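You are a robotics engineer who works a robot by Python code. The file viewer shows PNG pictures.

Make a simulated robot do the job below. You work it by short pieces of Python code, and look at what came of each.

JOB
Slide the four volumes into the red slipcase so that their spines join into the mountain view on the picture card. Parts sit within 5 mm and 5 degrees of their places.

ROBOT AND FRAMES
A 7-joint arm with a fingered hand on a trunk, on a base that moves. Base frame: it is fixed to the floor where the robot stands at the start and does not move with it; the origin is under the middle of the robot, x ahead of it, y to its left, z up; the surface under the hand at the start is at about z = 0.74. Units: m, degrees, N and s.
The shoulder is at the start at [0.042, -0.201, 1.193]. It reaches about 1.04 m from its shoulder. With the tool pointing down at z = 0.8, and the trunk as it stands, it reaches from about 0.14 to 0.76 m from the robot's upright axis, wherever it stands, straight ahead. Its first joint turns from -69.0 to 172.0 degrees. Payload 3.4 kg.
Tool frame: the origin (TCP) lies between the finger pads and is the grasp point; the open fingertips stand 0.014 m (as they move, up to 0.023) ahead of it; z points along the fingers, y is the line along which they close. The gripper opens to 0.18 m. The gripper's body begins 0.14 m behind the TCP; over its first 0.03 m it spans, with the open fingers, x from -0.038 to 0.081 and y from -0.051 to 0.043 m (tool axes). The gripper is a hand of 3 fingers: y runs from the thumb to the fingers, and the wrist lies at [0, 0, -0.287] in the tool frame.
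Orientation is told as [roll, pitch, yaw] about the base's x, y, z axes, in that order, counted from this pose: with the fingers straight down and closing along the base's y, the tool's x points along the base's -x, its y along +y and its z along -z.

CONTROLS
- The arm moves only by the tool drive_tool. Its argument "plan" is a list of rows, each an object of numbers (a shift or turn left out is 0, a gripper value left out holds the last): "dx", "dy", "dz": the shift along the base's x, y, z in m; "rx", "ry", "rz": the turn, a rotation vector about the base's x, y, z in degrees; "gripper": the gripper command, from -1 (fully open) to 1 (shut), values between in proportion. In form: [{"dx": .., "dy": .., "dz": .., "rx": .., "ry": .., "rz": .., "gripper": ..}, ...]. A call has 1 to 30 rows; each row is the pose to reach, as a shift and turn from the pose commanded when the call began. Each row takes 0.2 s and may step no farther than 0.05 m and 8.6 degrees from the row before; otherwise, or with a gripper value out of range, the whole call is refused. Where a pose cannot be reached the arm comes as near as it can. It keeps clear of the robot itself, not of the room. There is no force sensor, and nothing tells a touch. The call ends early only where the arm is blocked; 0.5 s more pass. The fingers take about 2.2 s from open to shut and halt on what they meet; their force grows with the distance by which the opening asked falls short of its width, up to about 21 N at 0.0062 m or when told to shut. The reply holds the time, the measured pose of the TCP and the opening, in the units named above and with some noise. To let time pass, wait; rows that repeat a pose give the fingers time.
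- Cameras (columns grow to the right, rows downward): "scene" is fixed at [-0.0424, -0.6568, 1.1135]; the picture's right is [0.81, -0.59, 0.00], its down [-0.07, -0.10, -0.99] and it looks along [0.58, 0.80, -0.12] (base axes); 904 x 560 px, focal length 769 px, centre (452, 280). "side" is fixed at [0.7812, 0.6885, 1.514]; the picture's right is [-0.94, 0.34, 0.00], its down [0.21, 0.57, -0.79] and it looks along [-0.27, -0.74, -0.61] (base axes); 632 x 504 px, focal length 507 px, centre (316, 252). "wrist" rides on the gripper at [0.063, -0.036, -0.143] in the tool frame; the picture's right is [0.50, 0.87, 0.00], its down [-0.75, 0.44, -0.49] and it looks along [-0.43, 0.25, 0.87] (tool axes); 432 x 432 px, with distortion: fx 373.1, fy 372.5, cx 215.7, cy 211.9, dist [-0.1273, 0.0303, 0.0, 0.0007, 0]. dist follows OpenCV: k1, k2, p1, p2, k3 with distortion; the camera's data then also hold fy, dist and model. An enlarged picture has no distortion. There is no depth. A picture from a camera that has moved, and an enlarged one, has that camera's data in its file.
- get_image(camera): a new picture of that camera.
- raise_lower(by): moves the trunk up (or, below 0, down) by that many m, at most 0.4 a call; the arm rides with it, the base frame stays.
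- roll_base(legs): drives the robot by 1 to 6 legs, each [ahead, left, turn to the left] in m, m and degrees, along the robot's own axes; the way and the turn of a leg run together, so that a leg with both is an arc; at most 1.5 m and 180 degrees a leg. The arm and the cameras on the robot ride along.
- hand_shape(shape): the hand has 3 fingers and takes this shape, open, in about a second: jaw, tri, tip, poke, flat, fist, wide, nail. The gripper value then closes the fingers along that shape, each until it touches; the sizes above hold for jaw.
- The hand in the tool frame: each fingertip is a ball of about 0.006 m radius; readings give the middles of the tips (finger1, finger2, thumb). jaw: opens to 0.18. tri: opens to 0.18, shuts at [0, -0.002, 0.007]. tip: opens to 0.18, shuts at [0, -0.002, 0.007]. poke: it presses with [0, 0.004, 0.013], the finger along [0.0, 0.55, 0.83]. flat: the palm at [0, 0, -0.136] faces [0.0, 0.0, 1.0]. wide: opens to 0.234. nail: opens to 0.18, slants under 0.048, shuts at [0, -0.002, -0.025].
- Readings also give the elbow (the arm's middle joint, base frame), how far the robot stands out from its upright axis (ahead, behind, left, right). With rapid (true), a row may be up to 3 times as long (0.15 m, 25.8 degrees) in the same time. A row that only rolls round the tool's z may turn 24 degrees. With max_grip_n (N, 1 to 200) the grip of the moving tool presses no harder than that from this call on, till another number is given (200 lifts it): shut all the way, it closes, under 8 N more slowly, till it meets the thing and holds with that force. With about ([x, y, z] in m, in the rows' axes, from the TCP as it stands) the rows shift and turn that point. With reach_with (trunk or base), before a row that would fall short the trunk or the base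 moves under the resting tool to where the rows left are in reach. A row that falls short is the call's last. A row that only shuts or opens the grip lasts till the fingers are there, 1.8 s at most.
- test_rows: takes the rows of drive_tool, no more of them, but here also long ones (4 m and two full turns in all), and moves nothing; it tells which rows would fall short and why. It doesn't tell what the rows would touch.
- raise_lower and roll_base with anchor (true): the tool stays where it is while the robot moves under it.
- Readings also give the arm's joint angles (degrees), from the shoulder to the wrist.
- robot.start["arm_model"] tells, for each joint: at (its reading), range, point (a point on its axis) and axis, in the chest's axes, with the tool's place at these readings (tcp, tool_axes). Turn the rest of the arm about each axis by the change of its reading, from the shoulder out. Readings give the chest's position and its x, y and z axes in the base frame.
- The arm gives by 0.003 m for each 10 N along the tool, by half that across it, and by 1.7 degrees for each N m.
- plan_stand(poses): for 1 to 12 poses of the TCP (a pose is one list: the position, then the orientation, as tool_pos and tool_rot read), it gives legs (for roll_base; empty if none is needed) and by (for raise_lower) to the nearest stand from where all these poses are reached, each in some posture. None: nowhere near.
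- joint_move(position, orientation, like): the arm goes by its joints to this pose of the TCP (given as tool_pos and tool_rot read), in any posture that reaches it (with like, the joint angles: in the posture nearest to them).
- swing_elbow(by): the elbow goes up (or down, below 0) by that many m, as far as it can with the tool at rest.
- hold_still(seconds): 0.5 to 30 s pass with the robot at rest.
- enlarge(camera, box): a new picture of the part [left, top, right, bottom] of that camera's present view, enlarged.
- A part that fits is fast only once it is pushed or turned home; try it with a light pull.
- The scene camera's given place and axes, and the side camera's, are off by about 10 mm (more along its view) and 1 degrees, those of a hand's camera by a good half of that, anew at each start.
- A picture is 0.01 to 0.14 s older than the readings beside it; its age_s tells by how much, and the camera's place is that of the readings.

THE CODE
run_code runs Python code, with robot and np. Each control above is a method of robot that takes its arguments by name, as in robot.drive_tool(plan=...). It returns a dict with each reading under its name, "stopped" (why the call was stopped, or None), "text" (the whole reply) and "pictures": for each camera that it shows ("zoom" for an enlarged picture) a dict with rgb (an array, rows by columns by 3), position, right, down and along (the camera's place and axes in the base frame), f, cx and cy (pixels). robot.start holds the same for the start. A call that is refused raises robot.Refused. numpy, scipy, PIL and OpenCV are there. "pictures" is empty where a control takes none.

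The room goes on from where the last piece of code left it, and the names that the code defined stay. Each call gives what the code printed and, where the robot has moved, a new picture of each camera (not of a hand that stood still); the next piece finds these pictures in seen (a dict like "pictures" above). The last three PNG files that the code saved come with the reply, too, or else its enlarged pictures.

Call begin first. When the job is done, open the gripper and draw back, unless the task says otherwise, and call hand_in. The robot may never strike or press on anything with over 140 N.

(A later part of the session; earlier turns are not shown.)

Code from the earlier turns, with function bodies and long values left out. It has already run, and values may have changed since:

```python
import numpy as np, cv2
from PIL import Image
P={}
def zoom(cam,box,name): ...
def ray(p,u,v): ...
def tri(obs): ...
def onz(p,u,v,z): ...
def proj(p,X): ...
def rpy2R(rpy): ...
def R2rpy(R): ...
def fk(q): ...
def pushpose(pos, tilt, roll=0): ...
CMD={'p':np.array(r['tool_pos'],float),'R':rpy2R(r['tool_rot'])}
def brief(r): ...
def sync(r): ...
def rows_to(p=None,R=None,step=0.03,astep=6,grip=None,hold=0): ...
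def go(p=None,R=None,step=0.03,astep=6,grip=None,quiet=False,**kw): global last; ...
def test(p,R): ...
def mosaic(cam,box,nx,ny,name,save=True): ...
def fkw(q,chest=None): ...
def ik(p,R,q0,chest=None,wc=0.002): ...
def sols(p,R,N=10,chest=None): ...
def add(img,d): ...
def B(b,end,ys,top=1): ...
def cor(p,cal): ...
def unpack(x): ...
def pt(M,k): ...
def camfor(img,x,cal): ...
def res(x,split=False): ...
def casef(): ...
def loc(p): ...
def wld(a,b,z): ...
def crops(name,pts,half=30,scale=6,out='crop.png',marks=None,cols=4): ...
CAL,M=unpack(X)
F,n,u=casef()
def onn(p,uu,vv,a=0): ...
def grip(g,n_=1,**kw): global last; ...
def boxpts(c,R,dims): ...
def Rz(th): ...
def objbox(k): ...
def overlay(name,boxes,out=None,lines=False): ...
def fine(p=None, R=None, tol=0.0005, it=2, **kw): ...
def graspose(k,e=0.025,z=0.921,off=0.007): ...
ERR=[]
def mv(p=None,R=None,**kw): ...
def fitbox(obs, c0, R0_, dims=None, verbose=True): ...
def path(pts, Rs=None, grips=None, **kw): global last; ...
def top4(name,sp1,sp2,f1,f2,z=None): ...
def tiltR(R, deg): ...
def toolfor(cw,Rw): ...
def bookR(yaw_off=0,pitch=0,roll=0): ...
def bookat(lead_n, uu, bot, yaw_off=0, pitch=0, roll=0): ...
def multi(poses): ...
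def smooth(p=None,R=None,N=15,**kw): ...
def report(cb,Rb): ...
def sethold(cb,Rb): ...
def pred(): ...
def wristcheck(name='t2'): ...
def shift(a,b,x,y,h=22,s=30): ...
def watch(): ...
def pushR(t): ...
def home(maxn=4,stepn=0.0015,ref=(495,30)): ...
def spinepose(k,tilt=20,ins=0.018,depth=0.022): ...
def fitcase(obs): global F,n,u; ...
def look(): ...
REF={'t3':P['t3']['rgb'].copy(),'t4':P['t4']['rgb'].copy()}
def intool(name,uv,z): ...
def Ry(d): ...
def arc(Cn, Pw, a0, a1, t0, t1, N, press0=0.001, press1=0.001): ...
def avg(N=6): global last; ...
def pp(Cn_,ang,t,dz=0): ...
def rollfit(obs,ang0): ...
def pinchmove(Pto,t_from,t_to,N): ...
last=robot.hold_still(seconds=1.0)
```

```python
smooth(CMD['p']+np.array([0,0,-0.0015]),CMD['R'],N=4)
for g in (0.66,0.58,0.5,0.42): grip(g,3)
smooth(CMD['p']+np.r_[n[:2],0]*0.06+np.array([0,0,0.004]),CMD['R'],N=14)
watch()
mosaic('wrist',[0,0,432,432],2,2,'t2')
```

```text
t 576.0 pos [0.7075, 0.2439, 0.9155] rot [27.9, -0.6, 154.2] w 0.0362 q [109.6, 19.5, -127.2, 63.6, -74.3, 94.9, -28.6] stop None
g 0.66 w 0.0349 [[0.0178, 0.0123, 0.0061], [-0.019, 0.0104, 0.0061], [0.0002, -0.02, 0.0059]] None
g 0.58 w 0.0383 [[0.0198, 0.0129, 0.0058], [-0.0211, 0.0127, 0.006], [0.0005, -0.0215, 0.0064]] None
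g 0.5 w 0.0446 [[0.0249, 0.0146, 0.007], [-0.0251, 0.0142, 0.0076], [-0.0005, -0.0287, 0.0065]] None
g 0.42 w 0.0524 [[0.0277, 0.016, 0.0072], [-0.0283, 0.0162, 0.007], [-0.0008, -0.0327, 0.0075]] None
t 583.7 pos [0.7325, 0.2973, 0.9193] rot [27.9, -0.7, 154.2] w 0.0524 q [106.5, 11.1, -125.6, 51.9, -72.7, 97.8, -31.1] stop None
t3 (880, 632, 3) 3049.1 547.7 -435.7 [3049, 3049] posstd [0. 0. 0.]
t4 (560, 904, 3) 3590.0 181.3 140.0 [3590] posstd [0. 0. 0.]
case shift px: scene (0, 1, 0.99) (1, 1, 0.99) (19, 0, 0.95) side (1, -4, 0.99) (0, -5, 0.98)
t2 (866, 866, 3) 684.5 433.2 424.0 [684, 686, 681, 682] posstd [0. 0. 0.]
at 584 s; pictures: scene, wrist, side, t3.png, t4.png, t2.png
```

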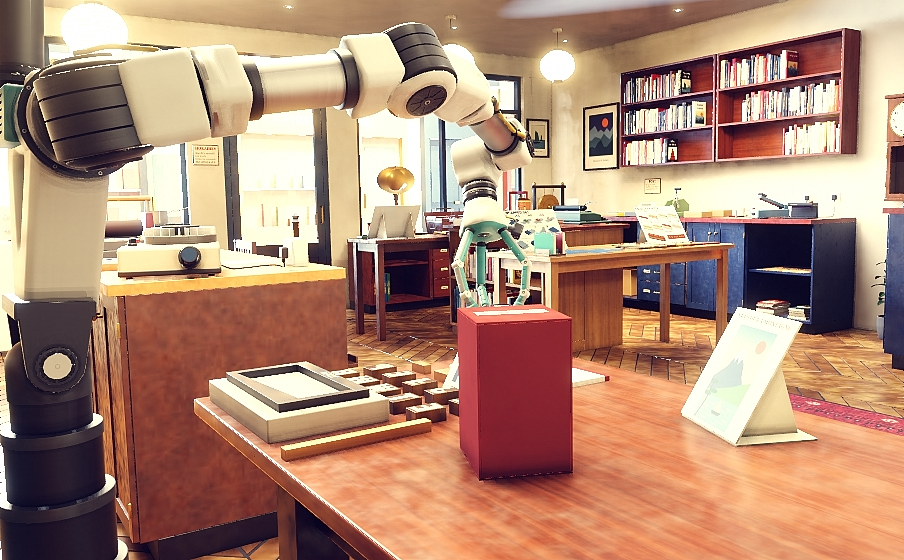

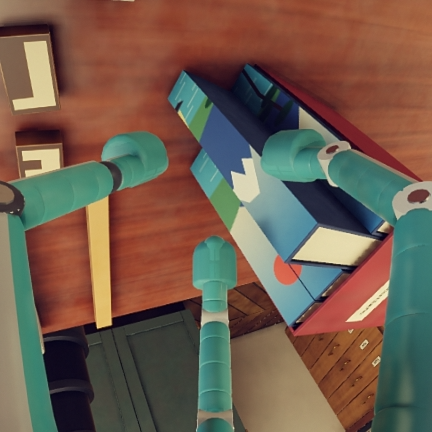

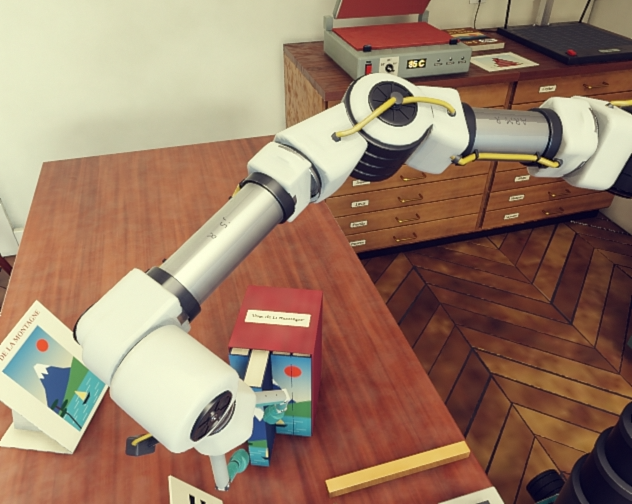

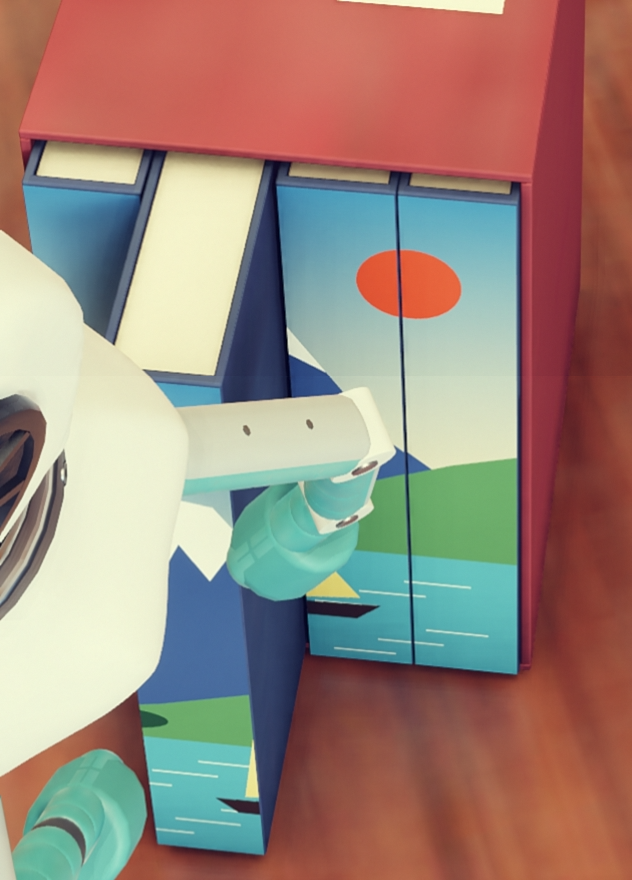

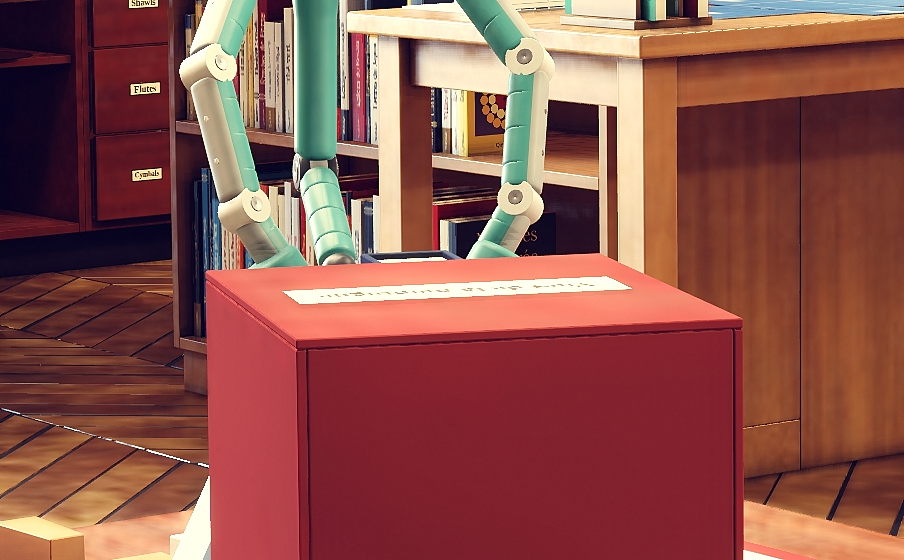

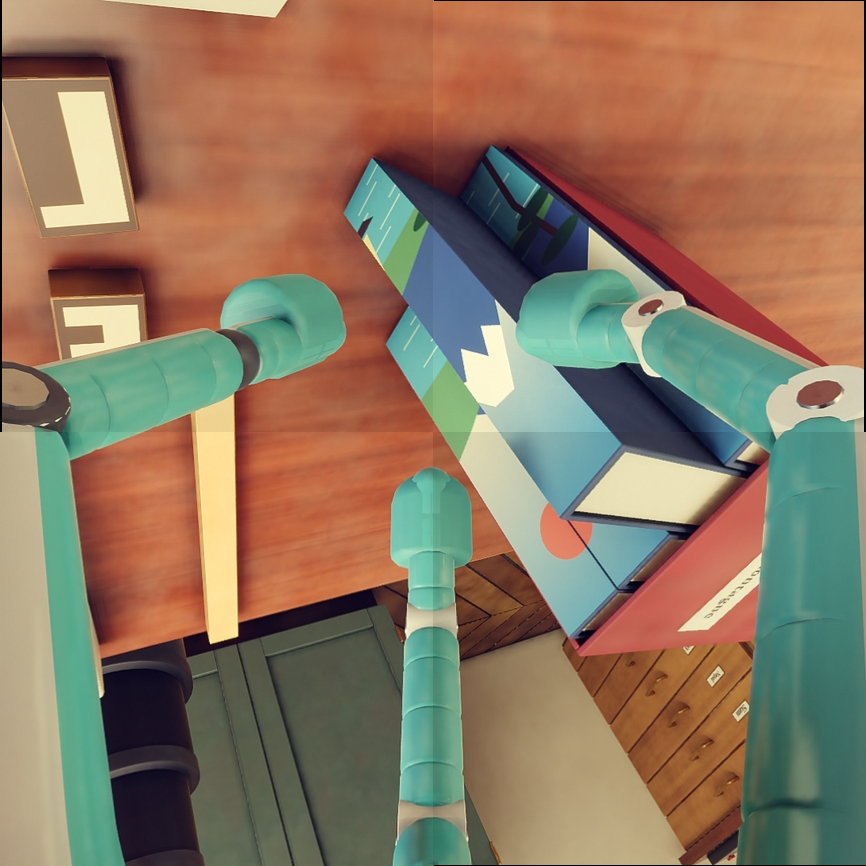

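```python
REF['t3']=P['t3']['rgb'].copy(); REF['t4']=P['t4']['rgb'].copy()
grip(1,1,max_grip_n=5); grip(1,3)
print(last['fingertips'],loc(CMD['p']))
RP=pushR(36)
print(multi([(wld(0.095,0.0153,0.825),RP),(wld(0.016,0.0153,0.825),RP)]))
smooth(wld(0.095,0.0153,0.825),RP,N=16)
smooth(wld(0.078,0.0153,0.825),RP,N=6)
watch()
smooth(wld(0.05,0.0153,0.825),RP,N=14)
watch()
```

```text
g 1 w 0.0001 [[0.0032, 0.0044, 0.0075], [-0.005, 0.0042, 0.0069], [-0.0002, -0.0036, 0.008]] None
g 1 w 0.0001 [[0.0032, 0.0044, 0.0075], [-0.0059, 0.0034, 0.0073], [0.0003, -0.0036, 0.0069]] None
[[0.0032, 0.0044, 0.0075], [-0.0059, 0.0034, 0.0073], [0.0003, -0.0036, 0.0069]] [0.1113 0.0166 0.9205]
every row is in reach
fingertips at the last pose, as now bent (base frame): [[0.69, 0.204, 0.82], [0.682, 0.209, 0.821], [0.69, 0.212, 0.817]]
t 590.2 pos [0.7248, 0.2847, 0.8264] rot [36.3, 0.2, 153.9] w 0.0001 q [95.4, 5.1, -127.9, 41.8, -78.7, 98.1, -31.4] stop None
t 591.7 pos [0.7173, 0.2682, 0.8252] rot [36.3, 0.2, 154.0] w 0.0001 q [96.4, 7.9, -128.0, 46.4, -79.3, 97.1, -29.9] stop None
t3 (880, 632, 3) 3049.1 547.7 -435.7 [3049, 3049] posstd [0. 0. 0.]
t4 (560, 904, 3) 3590.0 181.3 140.0 [3590] posstd [0. 0. 0.]
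case shift px: scene (0, 0, 1.0) (0, 0, 1.0) (0, 0, 1.0) side (0, 0, 1.0) (0, 0, 1.0)
t 594.7 pos [0.7057, 0.2433, 0.8242] rot [36.3, 0.2, 154.0] w 0.0001 q [98.0, 12.2, -128.3, 52.6, -80.1, 95.8, -28.1] stop None
t3 (880, 632, 3) 3049.1 547.7 -435.7 [3049, 3049] posstd [0. 0. 0.]
t4 (560, 904, 3) 3590.0 181.3 140.0 [3590] posstd [0. 0. 0.]
case shift px: scene (0, 0, 0.99) (0, 0, 0.98) (26, -1, 0.95) side (0, 0, 0.99) (0, 0, 0.99)
at 595 s; pictures: scene, wrist, side, t3.png, t4.png
```

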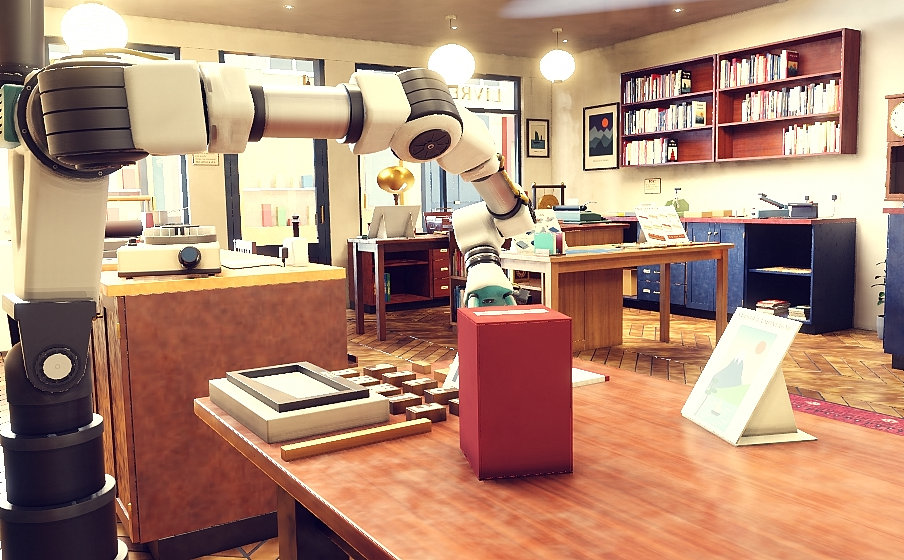

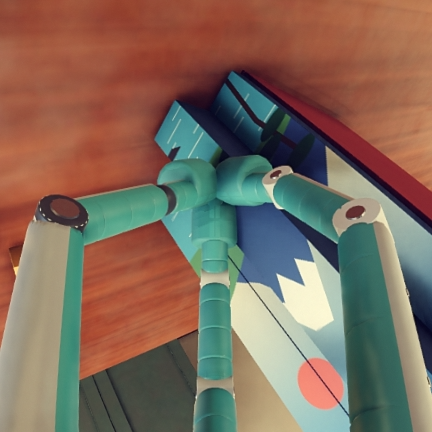

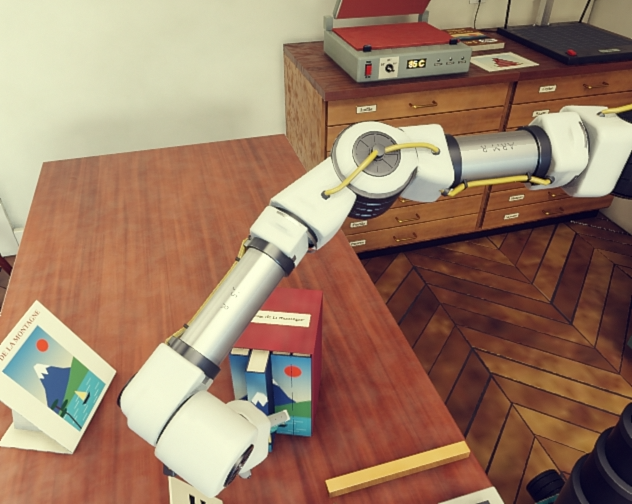

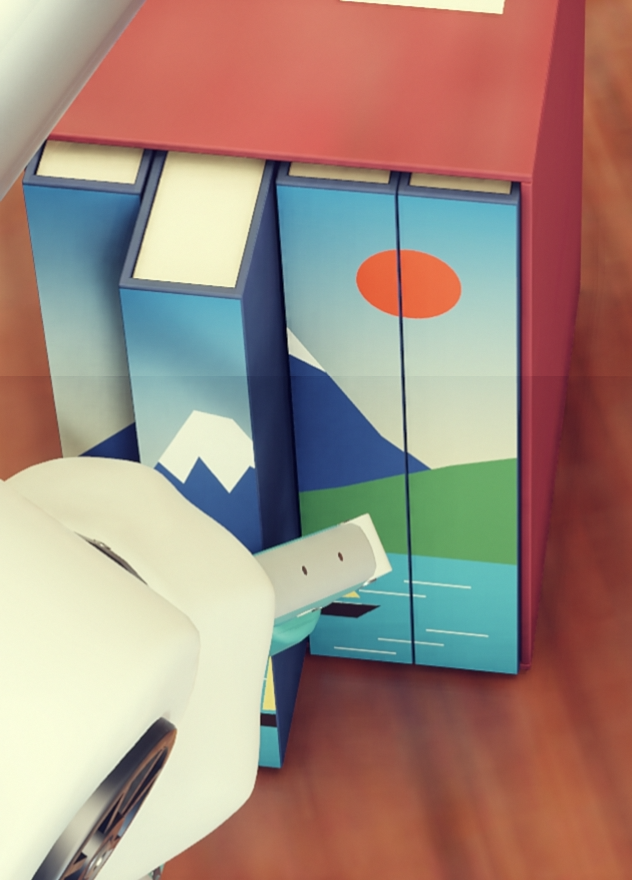

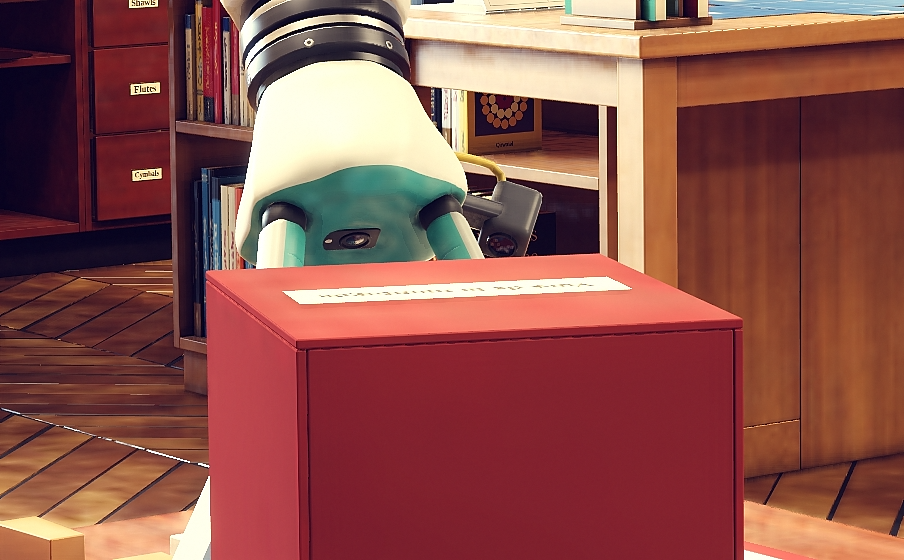

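```python
c3=cor(P['t3'],CAL)
sp=[loc(onz(c3,*q_,0.9415)) for q_ in [(120,288),(243,298)]]; print('v2',sp,'v3',loc(onz(c3,277,185,0.9415)),'v4',loc(onz(c3,519,204,0.9415)),'v1',loc(onz(c3,139,195,0.9415)),'TFR',loc(onz(c3,533,178,0.9477)))
off=0.05-np.mean([s_[0] for s_ in sp]); print('offset',off)
smooth(wld(0.0075+off,0.0153,0.825),RP,N=18)
watch()
mosaic('wrist',[0,0,432,432],2,2,'t2')
```

```text
v2 [array([0.0373, 0.0306, 0.9415]), array([0.0371, 0.0011, 0.9415])] v3 [ 0.002  -0.0008  0.9415] v4 [ 0.0016 -0.0603  0.9415] v1 [0.0088 0.0321 0.9415] TFR [-0.0015 -0.0634  0.9477]
offset 0.012794058043172171
t 598.4 pos [0.6924, 0.2179, 0.8245] rot [36.3, 0.3, 154.0] w 0.0001 q [99.5, 16.4, -128.7, 58.5, -81.2, 94.6, -26.6] stop None
t3 (880, 632, 3) 3049.1 547.7 -435.7 [3049, 3049] posstd [0. 0. 0.]
t4 (560, 904, 3) 3590.0 181.3 140.0 [3590] posstd [0. 0. 0.]
case shift px: scene (0, 0, 0.98) (0, 0, 0.98) (26, -1, 0.94) side (0, 0, 0.98) (0, 0, 0.98)
t2 (866, 866, 3) 684.5 433.2 424.0 [684, 686, 681, 682] posstd [0. 0. 0.]
at 598 s; pictures: scene, wrist, side, t3.png, t4.png, t2.png
```

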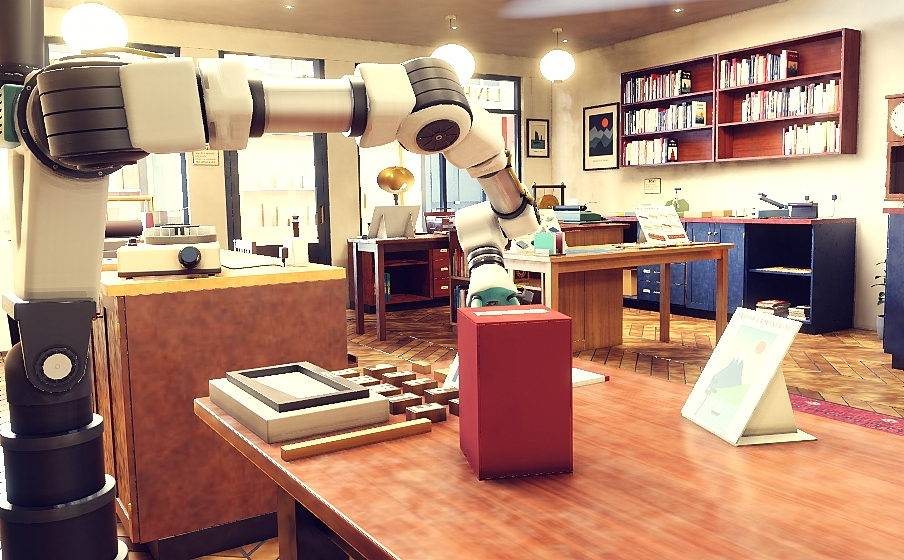

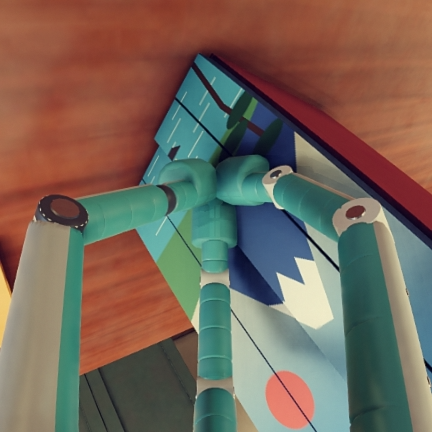

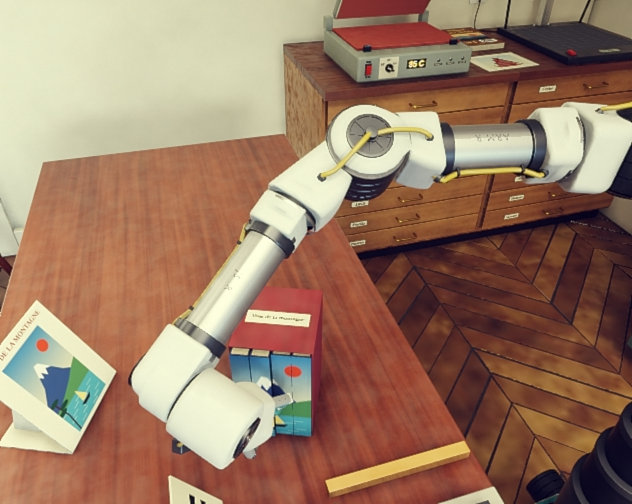

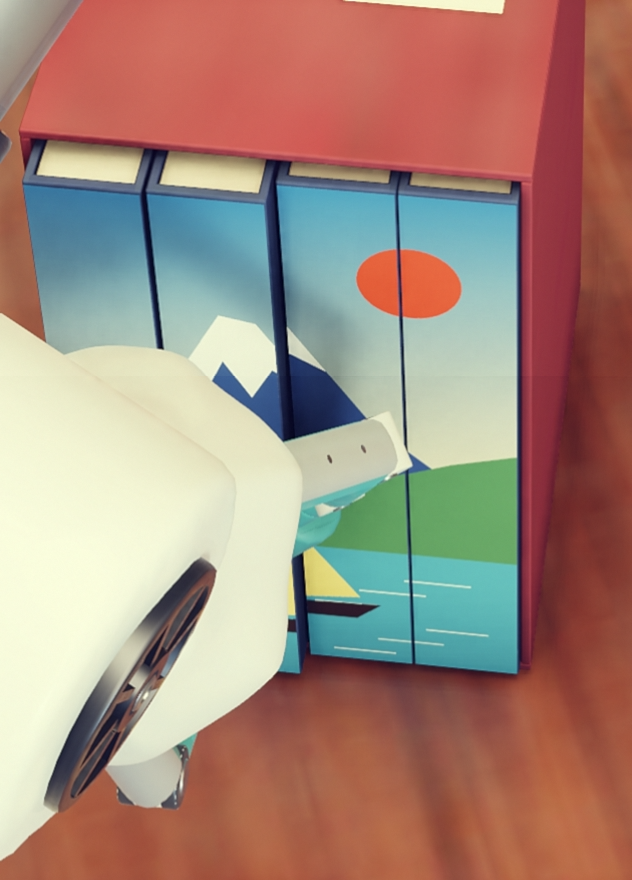

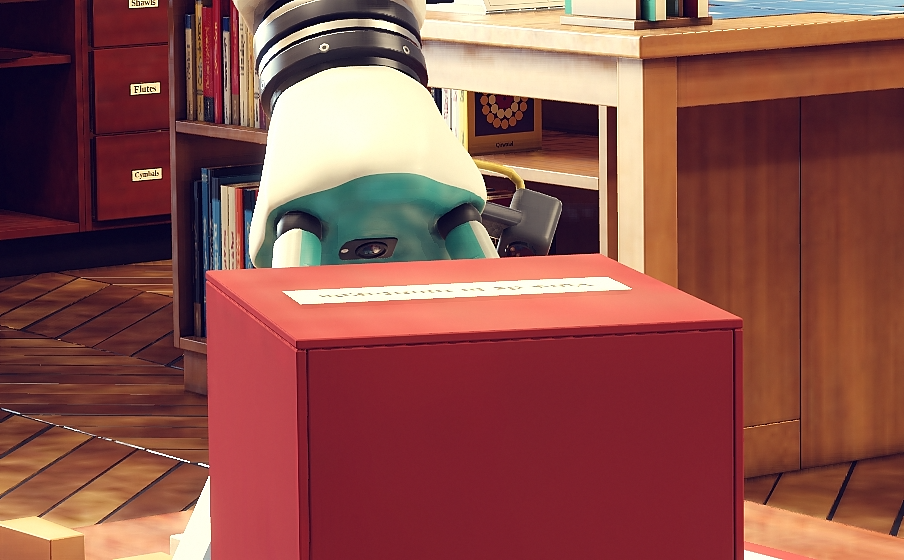

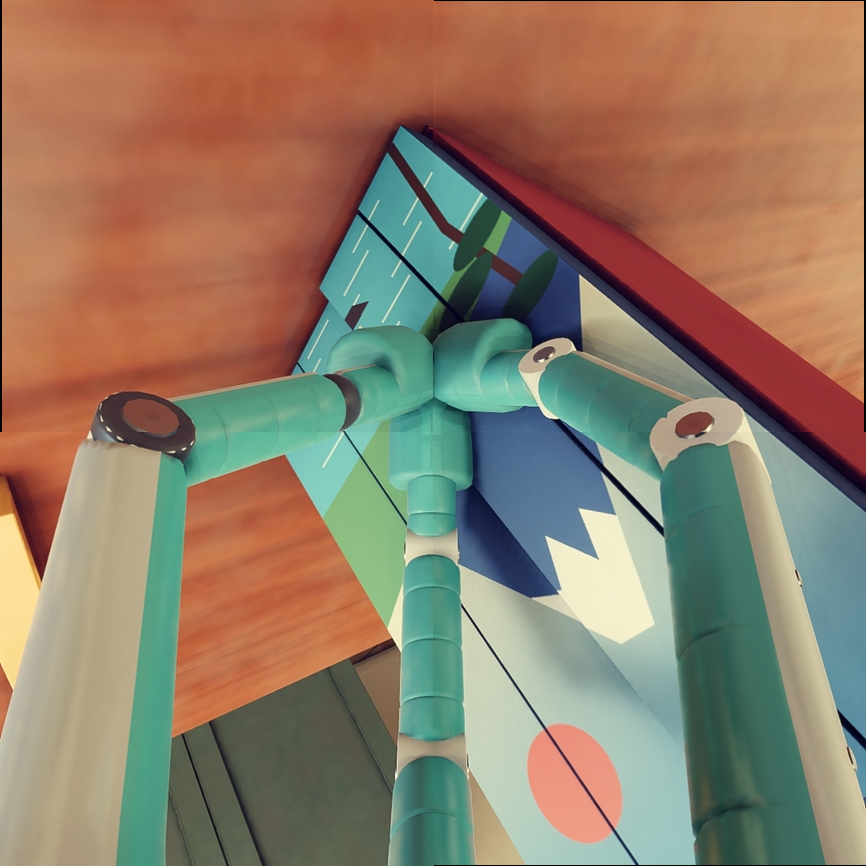

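```python
c3=cor(P['t3'],CAL)
sp=[loc(onz(c3,*q_,0.9415)) for q_ in [(146,192),(267,202)]]; print('v2',sp)
smooth(wld(0.028,0.0153,0.825),RP,N=5)
smooth(wld(0.028,0.0312,0.825),RP,N=6)
smooth(wld(0.019,0.0312,0.825),RP,N=8)
smooth(wld(0.0145,0.0312,0.825),RP,N=8)
watch()
mosaic('wrist',[0,0,432,432],2,2,'t2')
```

```text
v2 [array([0.0076, 0.0306, 0.9415]), array([0.0076, 0.0007, 0.9415])]
t 599.9 pos [0.694, 0.223, 0.8237] rot [36.3, 0.2, 153.9] w 0.0001 q [99.1, 15.5, -128.5, 57.3, -81.0, 94.9, -26.8] stop None
t 601.5 pos [0.7091, 0.2159, 0.8266] rot [36.3, 0.2, 153.9] w 0.0001 q [98.2, 14.6, -128.5, 52.9, -81.2, 95.2, -30.0] stop None
t 603.1 pos [0.7055, 0.2102, 0.8247] rot [36.1, 0.2, 154.0] w 0.0001 q [98.7, 15.8, -128.6, 54.6, -81.5, 94.8, -29.6] stop None
t 605.0 pos [0.7034, 0.206, 0.826] rot [36.1, 0.2, 154.0] w 0.0001 q [99.0, 16.6, -128.7, 55.7, -81.7, 94.6, -29.3] stop None
t3 (880, 632, 3) 3049.1 547.7 -435.7 [3049, 3049] posstd [0. 0. 0.]
t4 (560, 904, 3) 3590.0 181.3 140.0 [3590] posstd [0. 0. 0.]
case shift px: scene (0, 0, 0.97) (0, 0, 0.97) (-16, 1, 0.94) side (0, -1, 1.0) (0, -1, 0.99)
t2 (866, 866, 3) 684.5 433.2 424.0 [684, 686, 681, 682] posstd [0. 0. 0.]
at 605 s; pictures: scene, wrist, side, t3.png, t4.png, t2.png
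```

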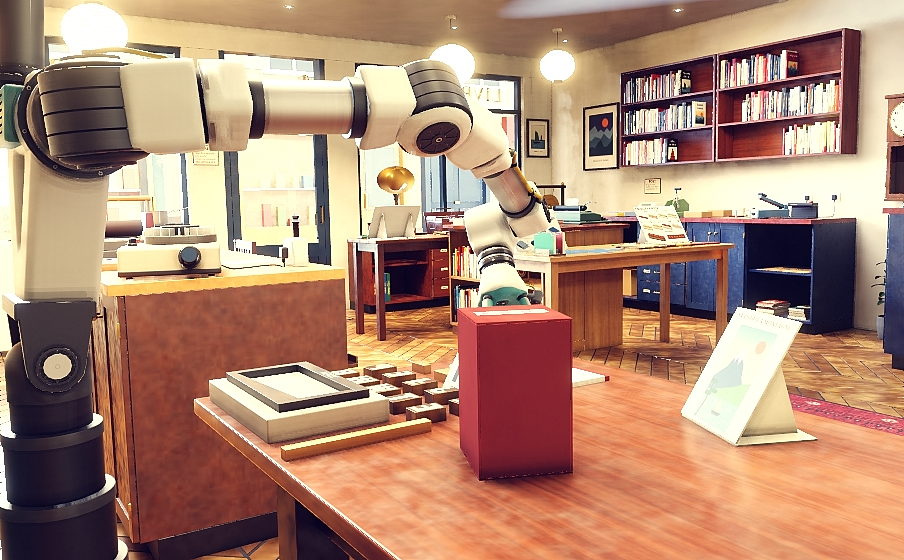

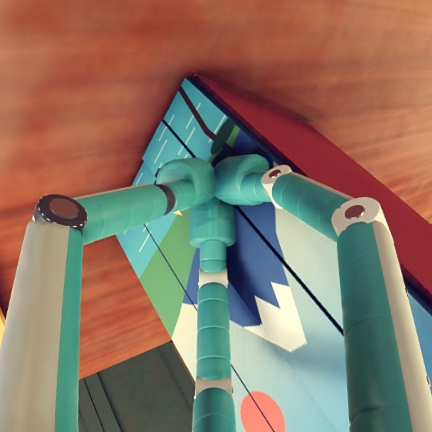

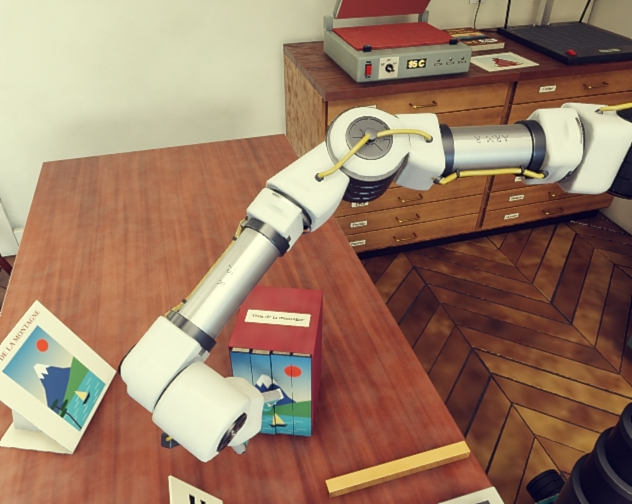

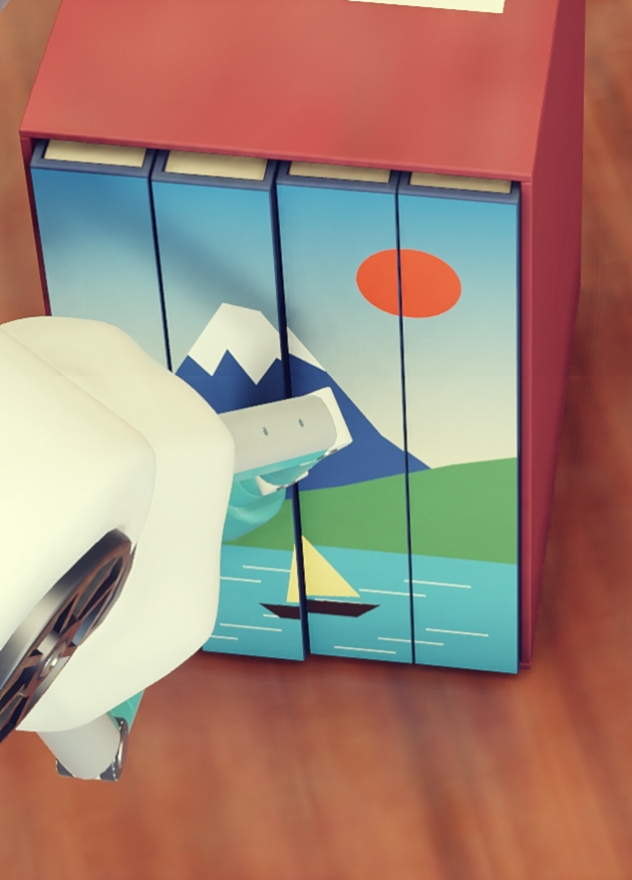

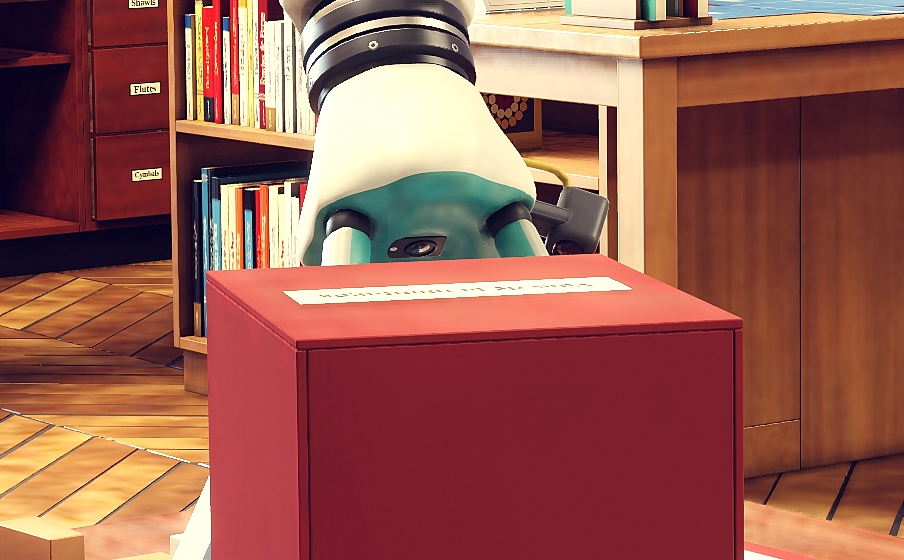

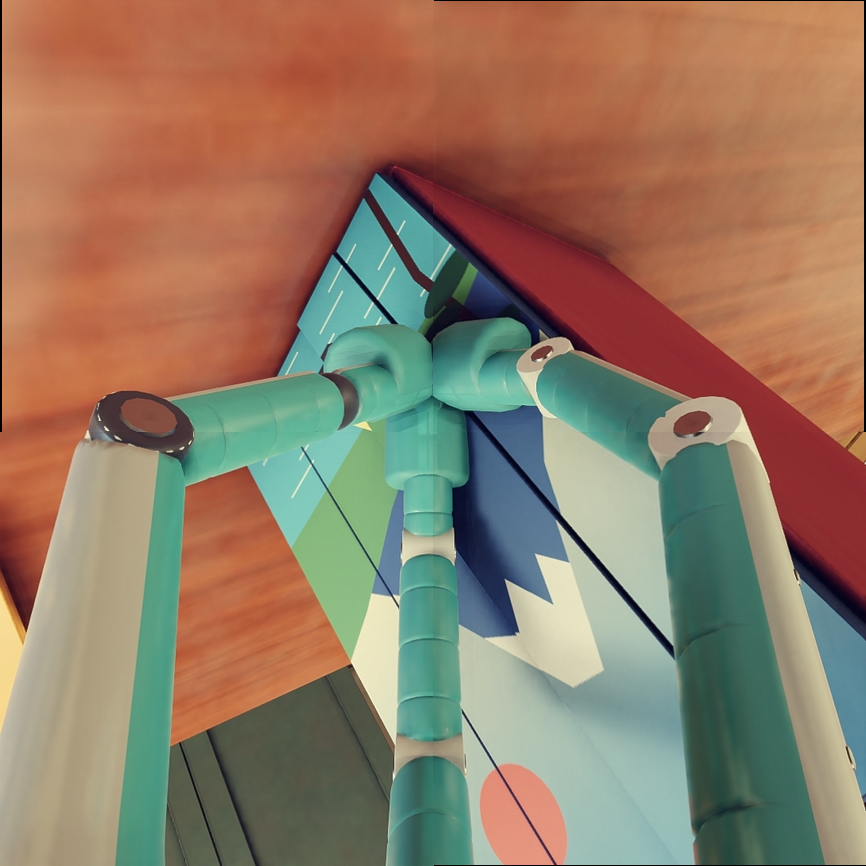

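```python
c3=cor(P['t3'],CAL)
print([loc(onz(c3,*q_,0.9415)).round(4) for q_ in [(31,167),(148,177),(153,180),(271,191),(277,184),(398,194),(519,204)]])
smooth(wld(0.0118,0.0312,0.825),RP,N=8)
last=robot.hold_still(seconds=0.6)
watch(); print(last['fingertips'])
mosaic('wrist',[0,0,432,432],2,2,'t2')
```

```text
[array([0.0028, 0.0603, 0.9415]), array([0.0029, 0.0311, 0.9415]), array([0.0037, 0.0297, 0.9415]), array([0.004 , 0.0003, 0.9415]), array([ 0.0017, -0.0008,  0.9415]), array([ 0.0016, -0.0306,  0.9415]), array([ 0.0016, -0.0603,  0.9415])]
t 606.6 pos [0.7022, 0.2041, 0.8263] rot [36.1, 0.2, 154.0] w 0.0001 q [99.1, 16.9, -128.7, 56.0, -81.7, 94.5, -29.3] stop None
t3 (880, 632, 3) 3049.1 547.7 -435.7 [3049, 3049] posstd [0. 0. 0.]
t4 (560, 904, 3) 3590.0 181.3 140.0 [3590] posstd [0. 0. 0.]
case shift px: scene (0, 0, 0.97) (0, 0, 0.97) (-16, 1, 0.94) side (0, -1, 1.0) (0, -1, 0.99)
[[0.0038, 0.0016, 0.0083], [-0.0068, 0.0008, 0.0078], [0.0003, -0.0053, 0.0075]]
t2 (866, 866, 3) 684.5 433.2 424.0 [684, 686, 681, 682] posstd [0. 0. 0.]
at 607 s; pictures: scene, wrist, side, t3.png, t4.png, t2.png
```

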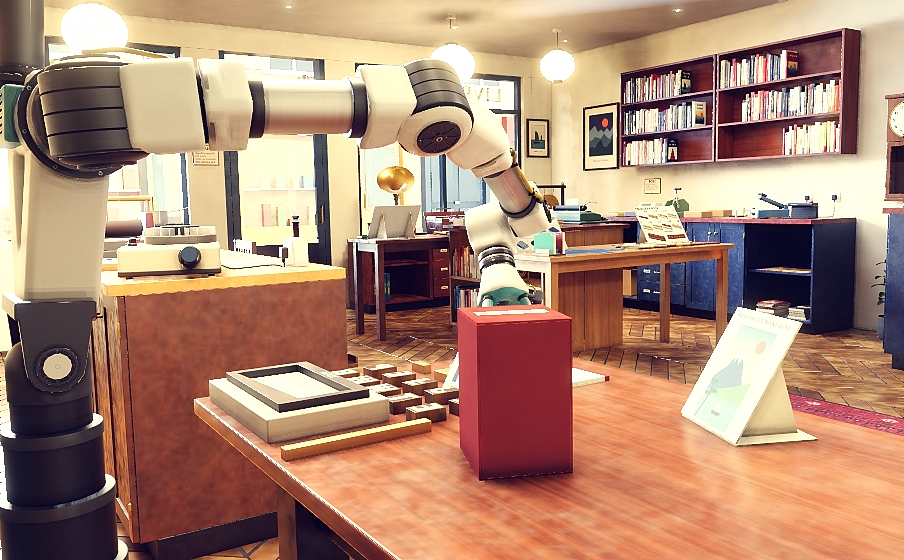

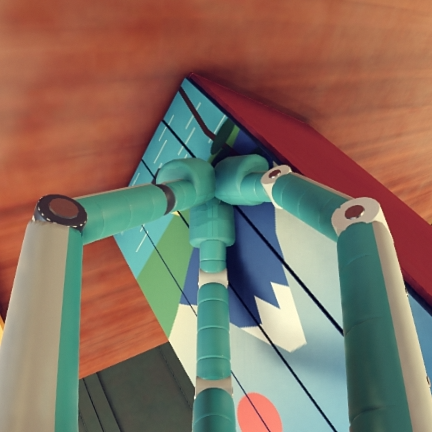

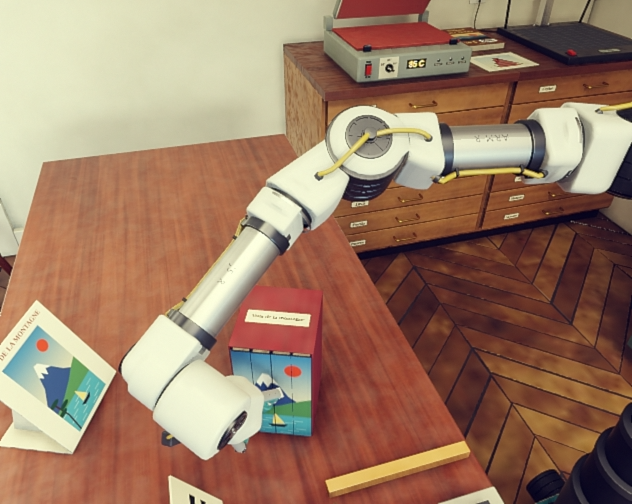

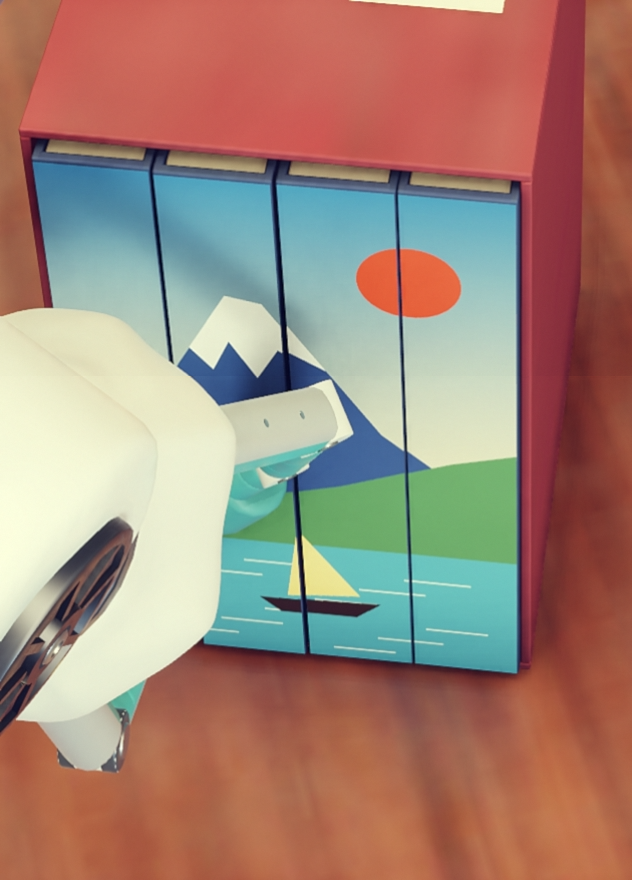

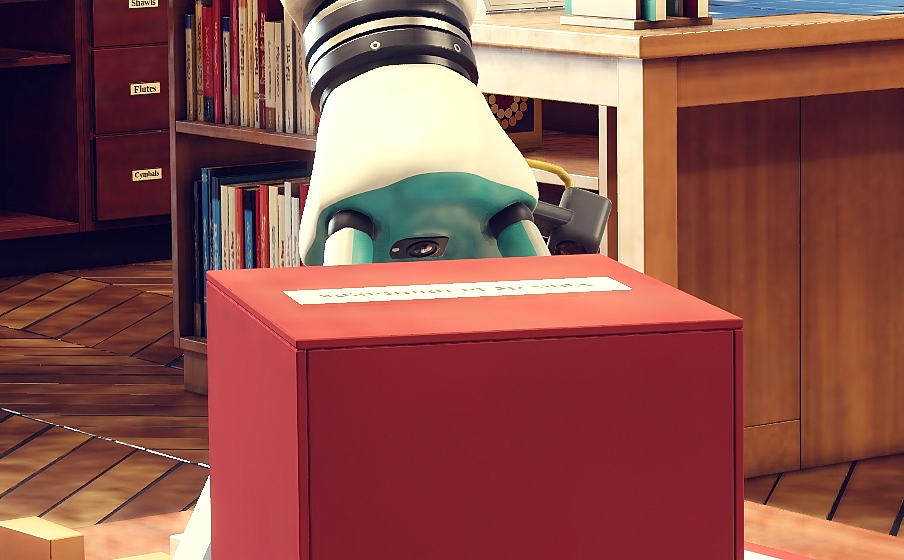

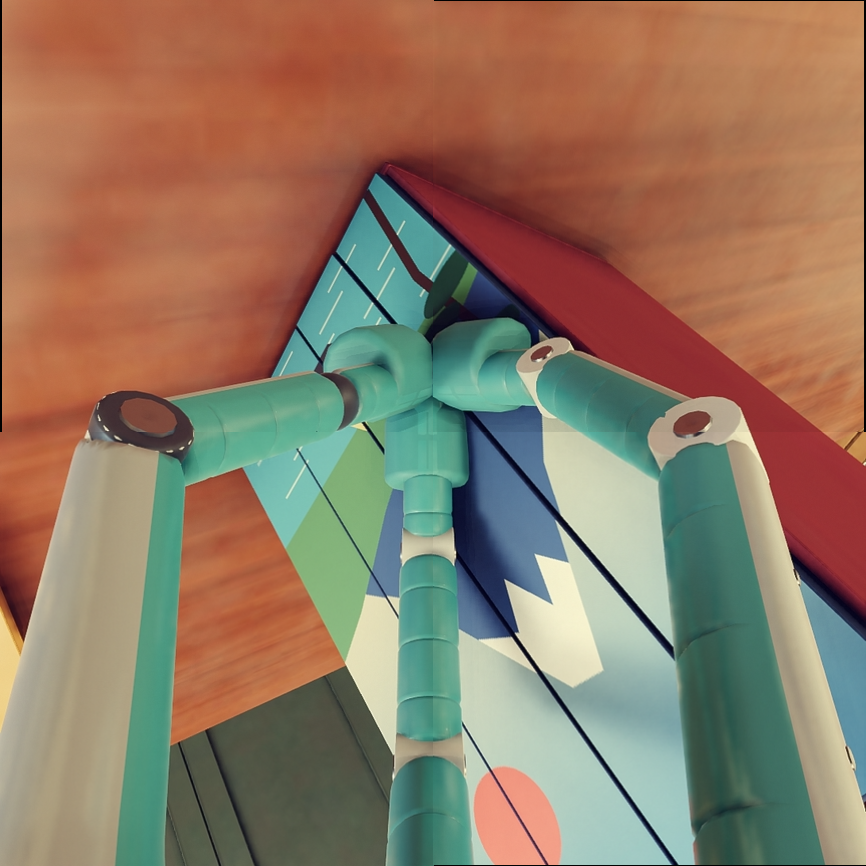

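```python
smooth(wld(0.0105,0.0312,0.825),RP,N=6)
last=robot.hold_still(seconds=0.6)
watch()
smooth(wld(0.06,0.02,0.83),RP,N=12)
smooth(wld(0.10,0.0,0.99),pushR(25),N=18)
grip(-0.2,3,max_grip_n=200)
mosaic('wrist',[0,0,432,432],2,2,'t2')
```

```text
t 608.5 pos [0.7018, 0.204, 0.8264] rot [36.1, 0.2, 154.0] w 0.0001 q [99.2, 17.0, -128.7, 56.3, -81.8, 94.4, -29.2] stop None
t3 (880, 632, 3) 3049.1 547.7 -435.7 [3049, 3049] posstd [0. 0. 0.]
t4 (560, 904, 3) 3590.0 181.3 140.0 [3590] posstd [0. 0. 0.]
case shift px: scene (0, 0, 0.97) (0, 0, 0.97) (-16, 1, 0.94) side (0, -1, 1.0) (0, -1, 0.99)
t 611.9 pos [0.7138, 0.2497, 0.8292] rot [36.2, 0.1, 153.9] w 0.0001 q [97.3, 10.8, -127.2, 49.5, -80.6, 97.0, -29.6] stop None
t 615.8 pos [0.7132, 0.2943, 0.9914] rot [25.3, 0.1, 154.3] w 0.0001 q [111.3, 17.1, -118.7, 61.0, -75.0, 101.8, -27.4] stop None
g -0.2 w 0.1089 [[0.0517, 0.0298, 0.0073], [-0.0521, 0.0299, 0.0075], [-0.0004, -0.0612, 0.008]] None
t2 (866, 866, 3) 684.5 433.2 424.0 [684, 686, 681, 682] posstd [0. 0. 0.]
at 617 s; pictures: scene, wrist, side, t3.png, t4.png, t2.png
```

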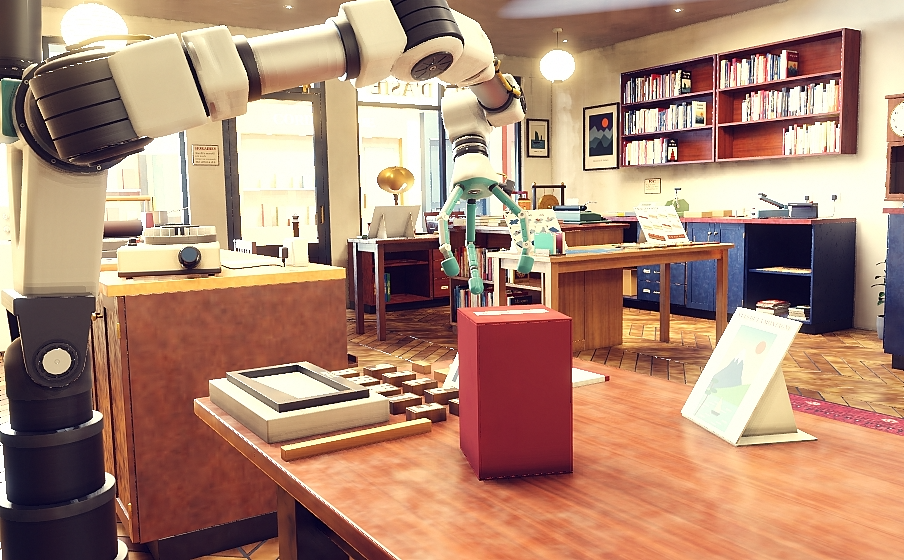

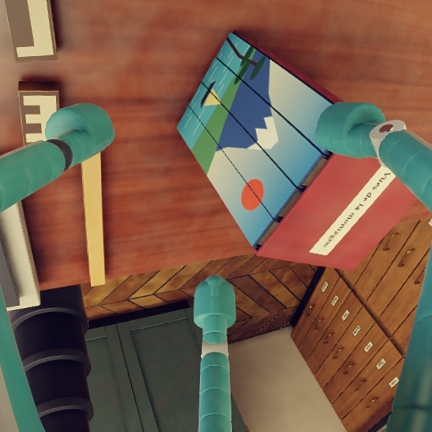

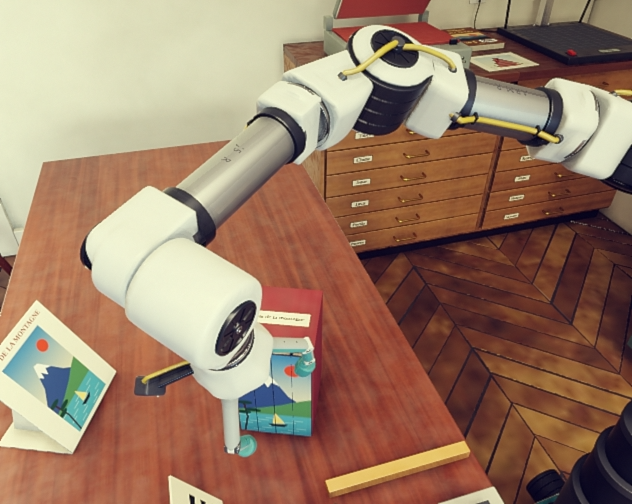

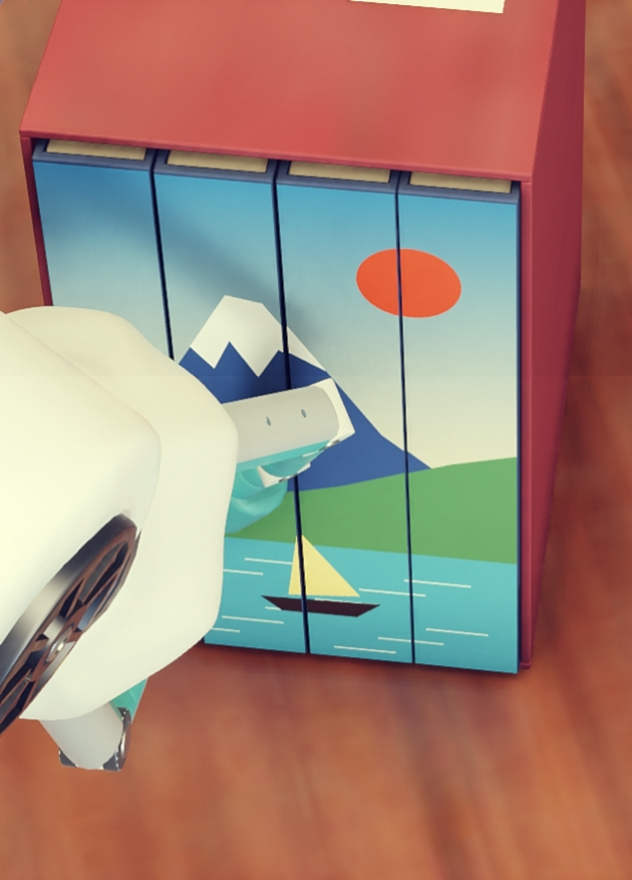

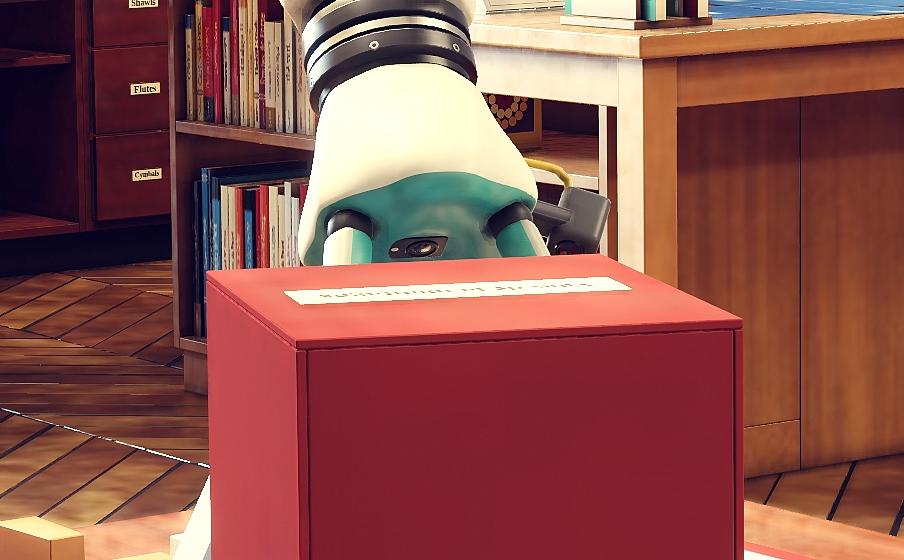

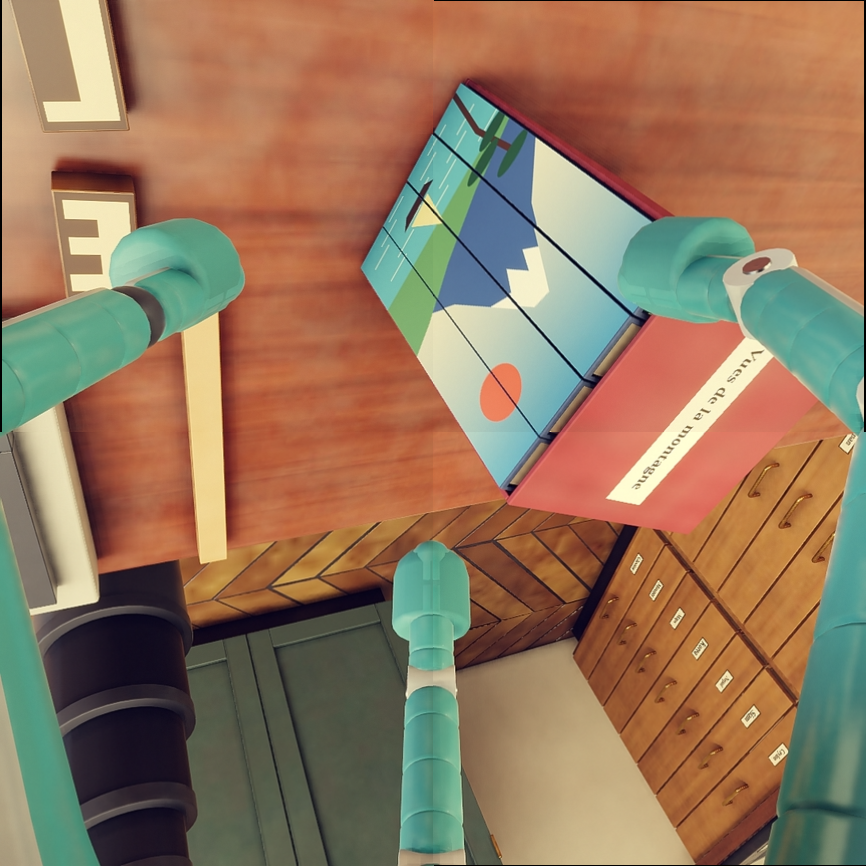

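```python
pa=wld(0.08,0.0,1.12); Ra=pushR(5); pb=np.array([0.62,-0.08,1.13]); Rb_=rpy2R([0,0,120])
print(multi([(pa,Ra),(pb,Rb_)]))
smooth(pa,Ra,N=14); smooth(pb,Rb_,N=22)
grip(-1,3)
last=robot.hold_still(seconds=2)
mosaic('side',[220,275,335,445],1,2,'f1')
mosaic('side',[0,295,125,460],1,1,'f2')
now={c_:robot.get_image(camera=c_)['pictures'][c_]['rgb'] for c_ in ('scene','side')}
a_=np.hstack([robot.start['pictures']['scene']['rgb'][280:560,180:830],now['scene'][280:560,180:830]])
b_=np.hstack([robot.start['pictures']['side']['rgb'],now['side']])
Wd_=max(a_.shape[1],b_.shape[1]); pad=lambda im:np.pad(im,((0,0),(0,Wd_-im.shape[1]),(0,0)))
Image.fromarray(np.vstack([pad(a_),pad(b_)])).save('cmp.png')
```

```text
every row is in reach
fingertips at the last pose, as now bent (base frame): [[0.621, -0.14, 1.123], [0.569, -0.049, 1.122], [0.674, -0.049, 1.121]]
t 620.3 pos [0.7039, 0.2764, 1.1204] rot [5.4, 0.4, 154.1] w 0.1089 q [121.5, 33.1, -108.6, 71.5, -70.3, 100.0, -28.9] stop None
t 625.0 pos [0.621, -0.0786, 1.1296] rot [0.5, 0.0, 119.8] w 0.1089 q [133.3, 68.3, -115.1, 68.1, -82.3, 107.3, -32.2] stop None
g -1 w 0.1802 [[0.0842, 0.0476, 0.008], [-0.0829, 0.0494, 0.0083], [-0.0001, -0.0965, 0.0084]] None
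f1 (971, 632, 3) 2783.9 527.6 -108.0 [2784, 2784] posstd [0. 0. 0.]
f2 (504, 632, 3) 1547.3 965.2 -131.3 [1547] posstd [0. 0. 0.]
at 629 s; pictures: scene, wrist, side, f1.png, f2.png, cmp.png
```

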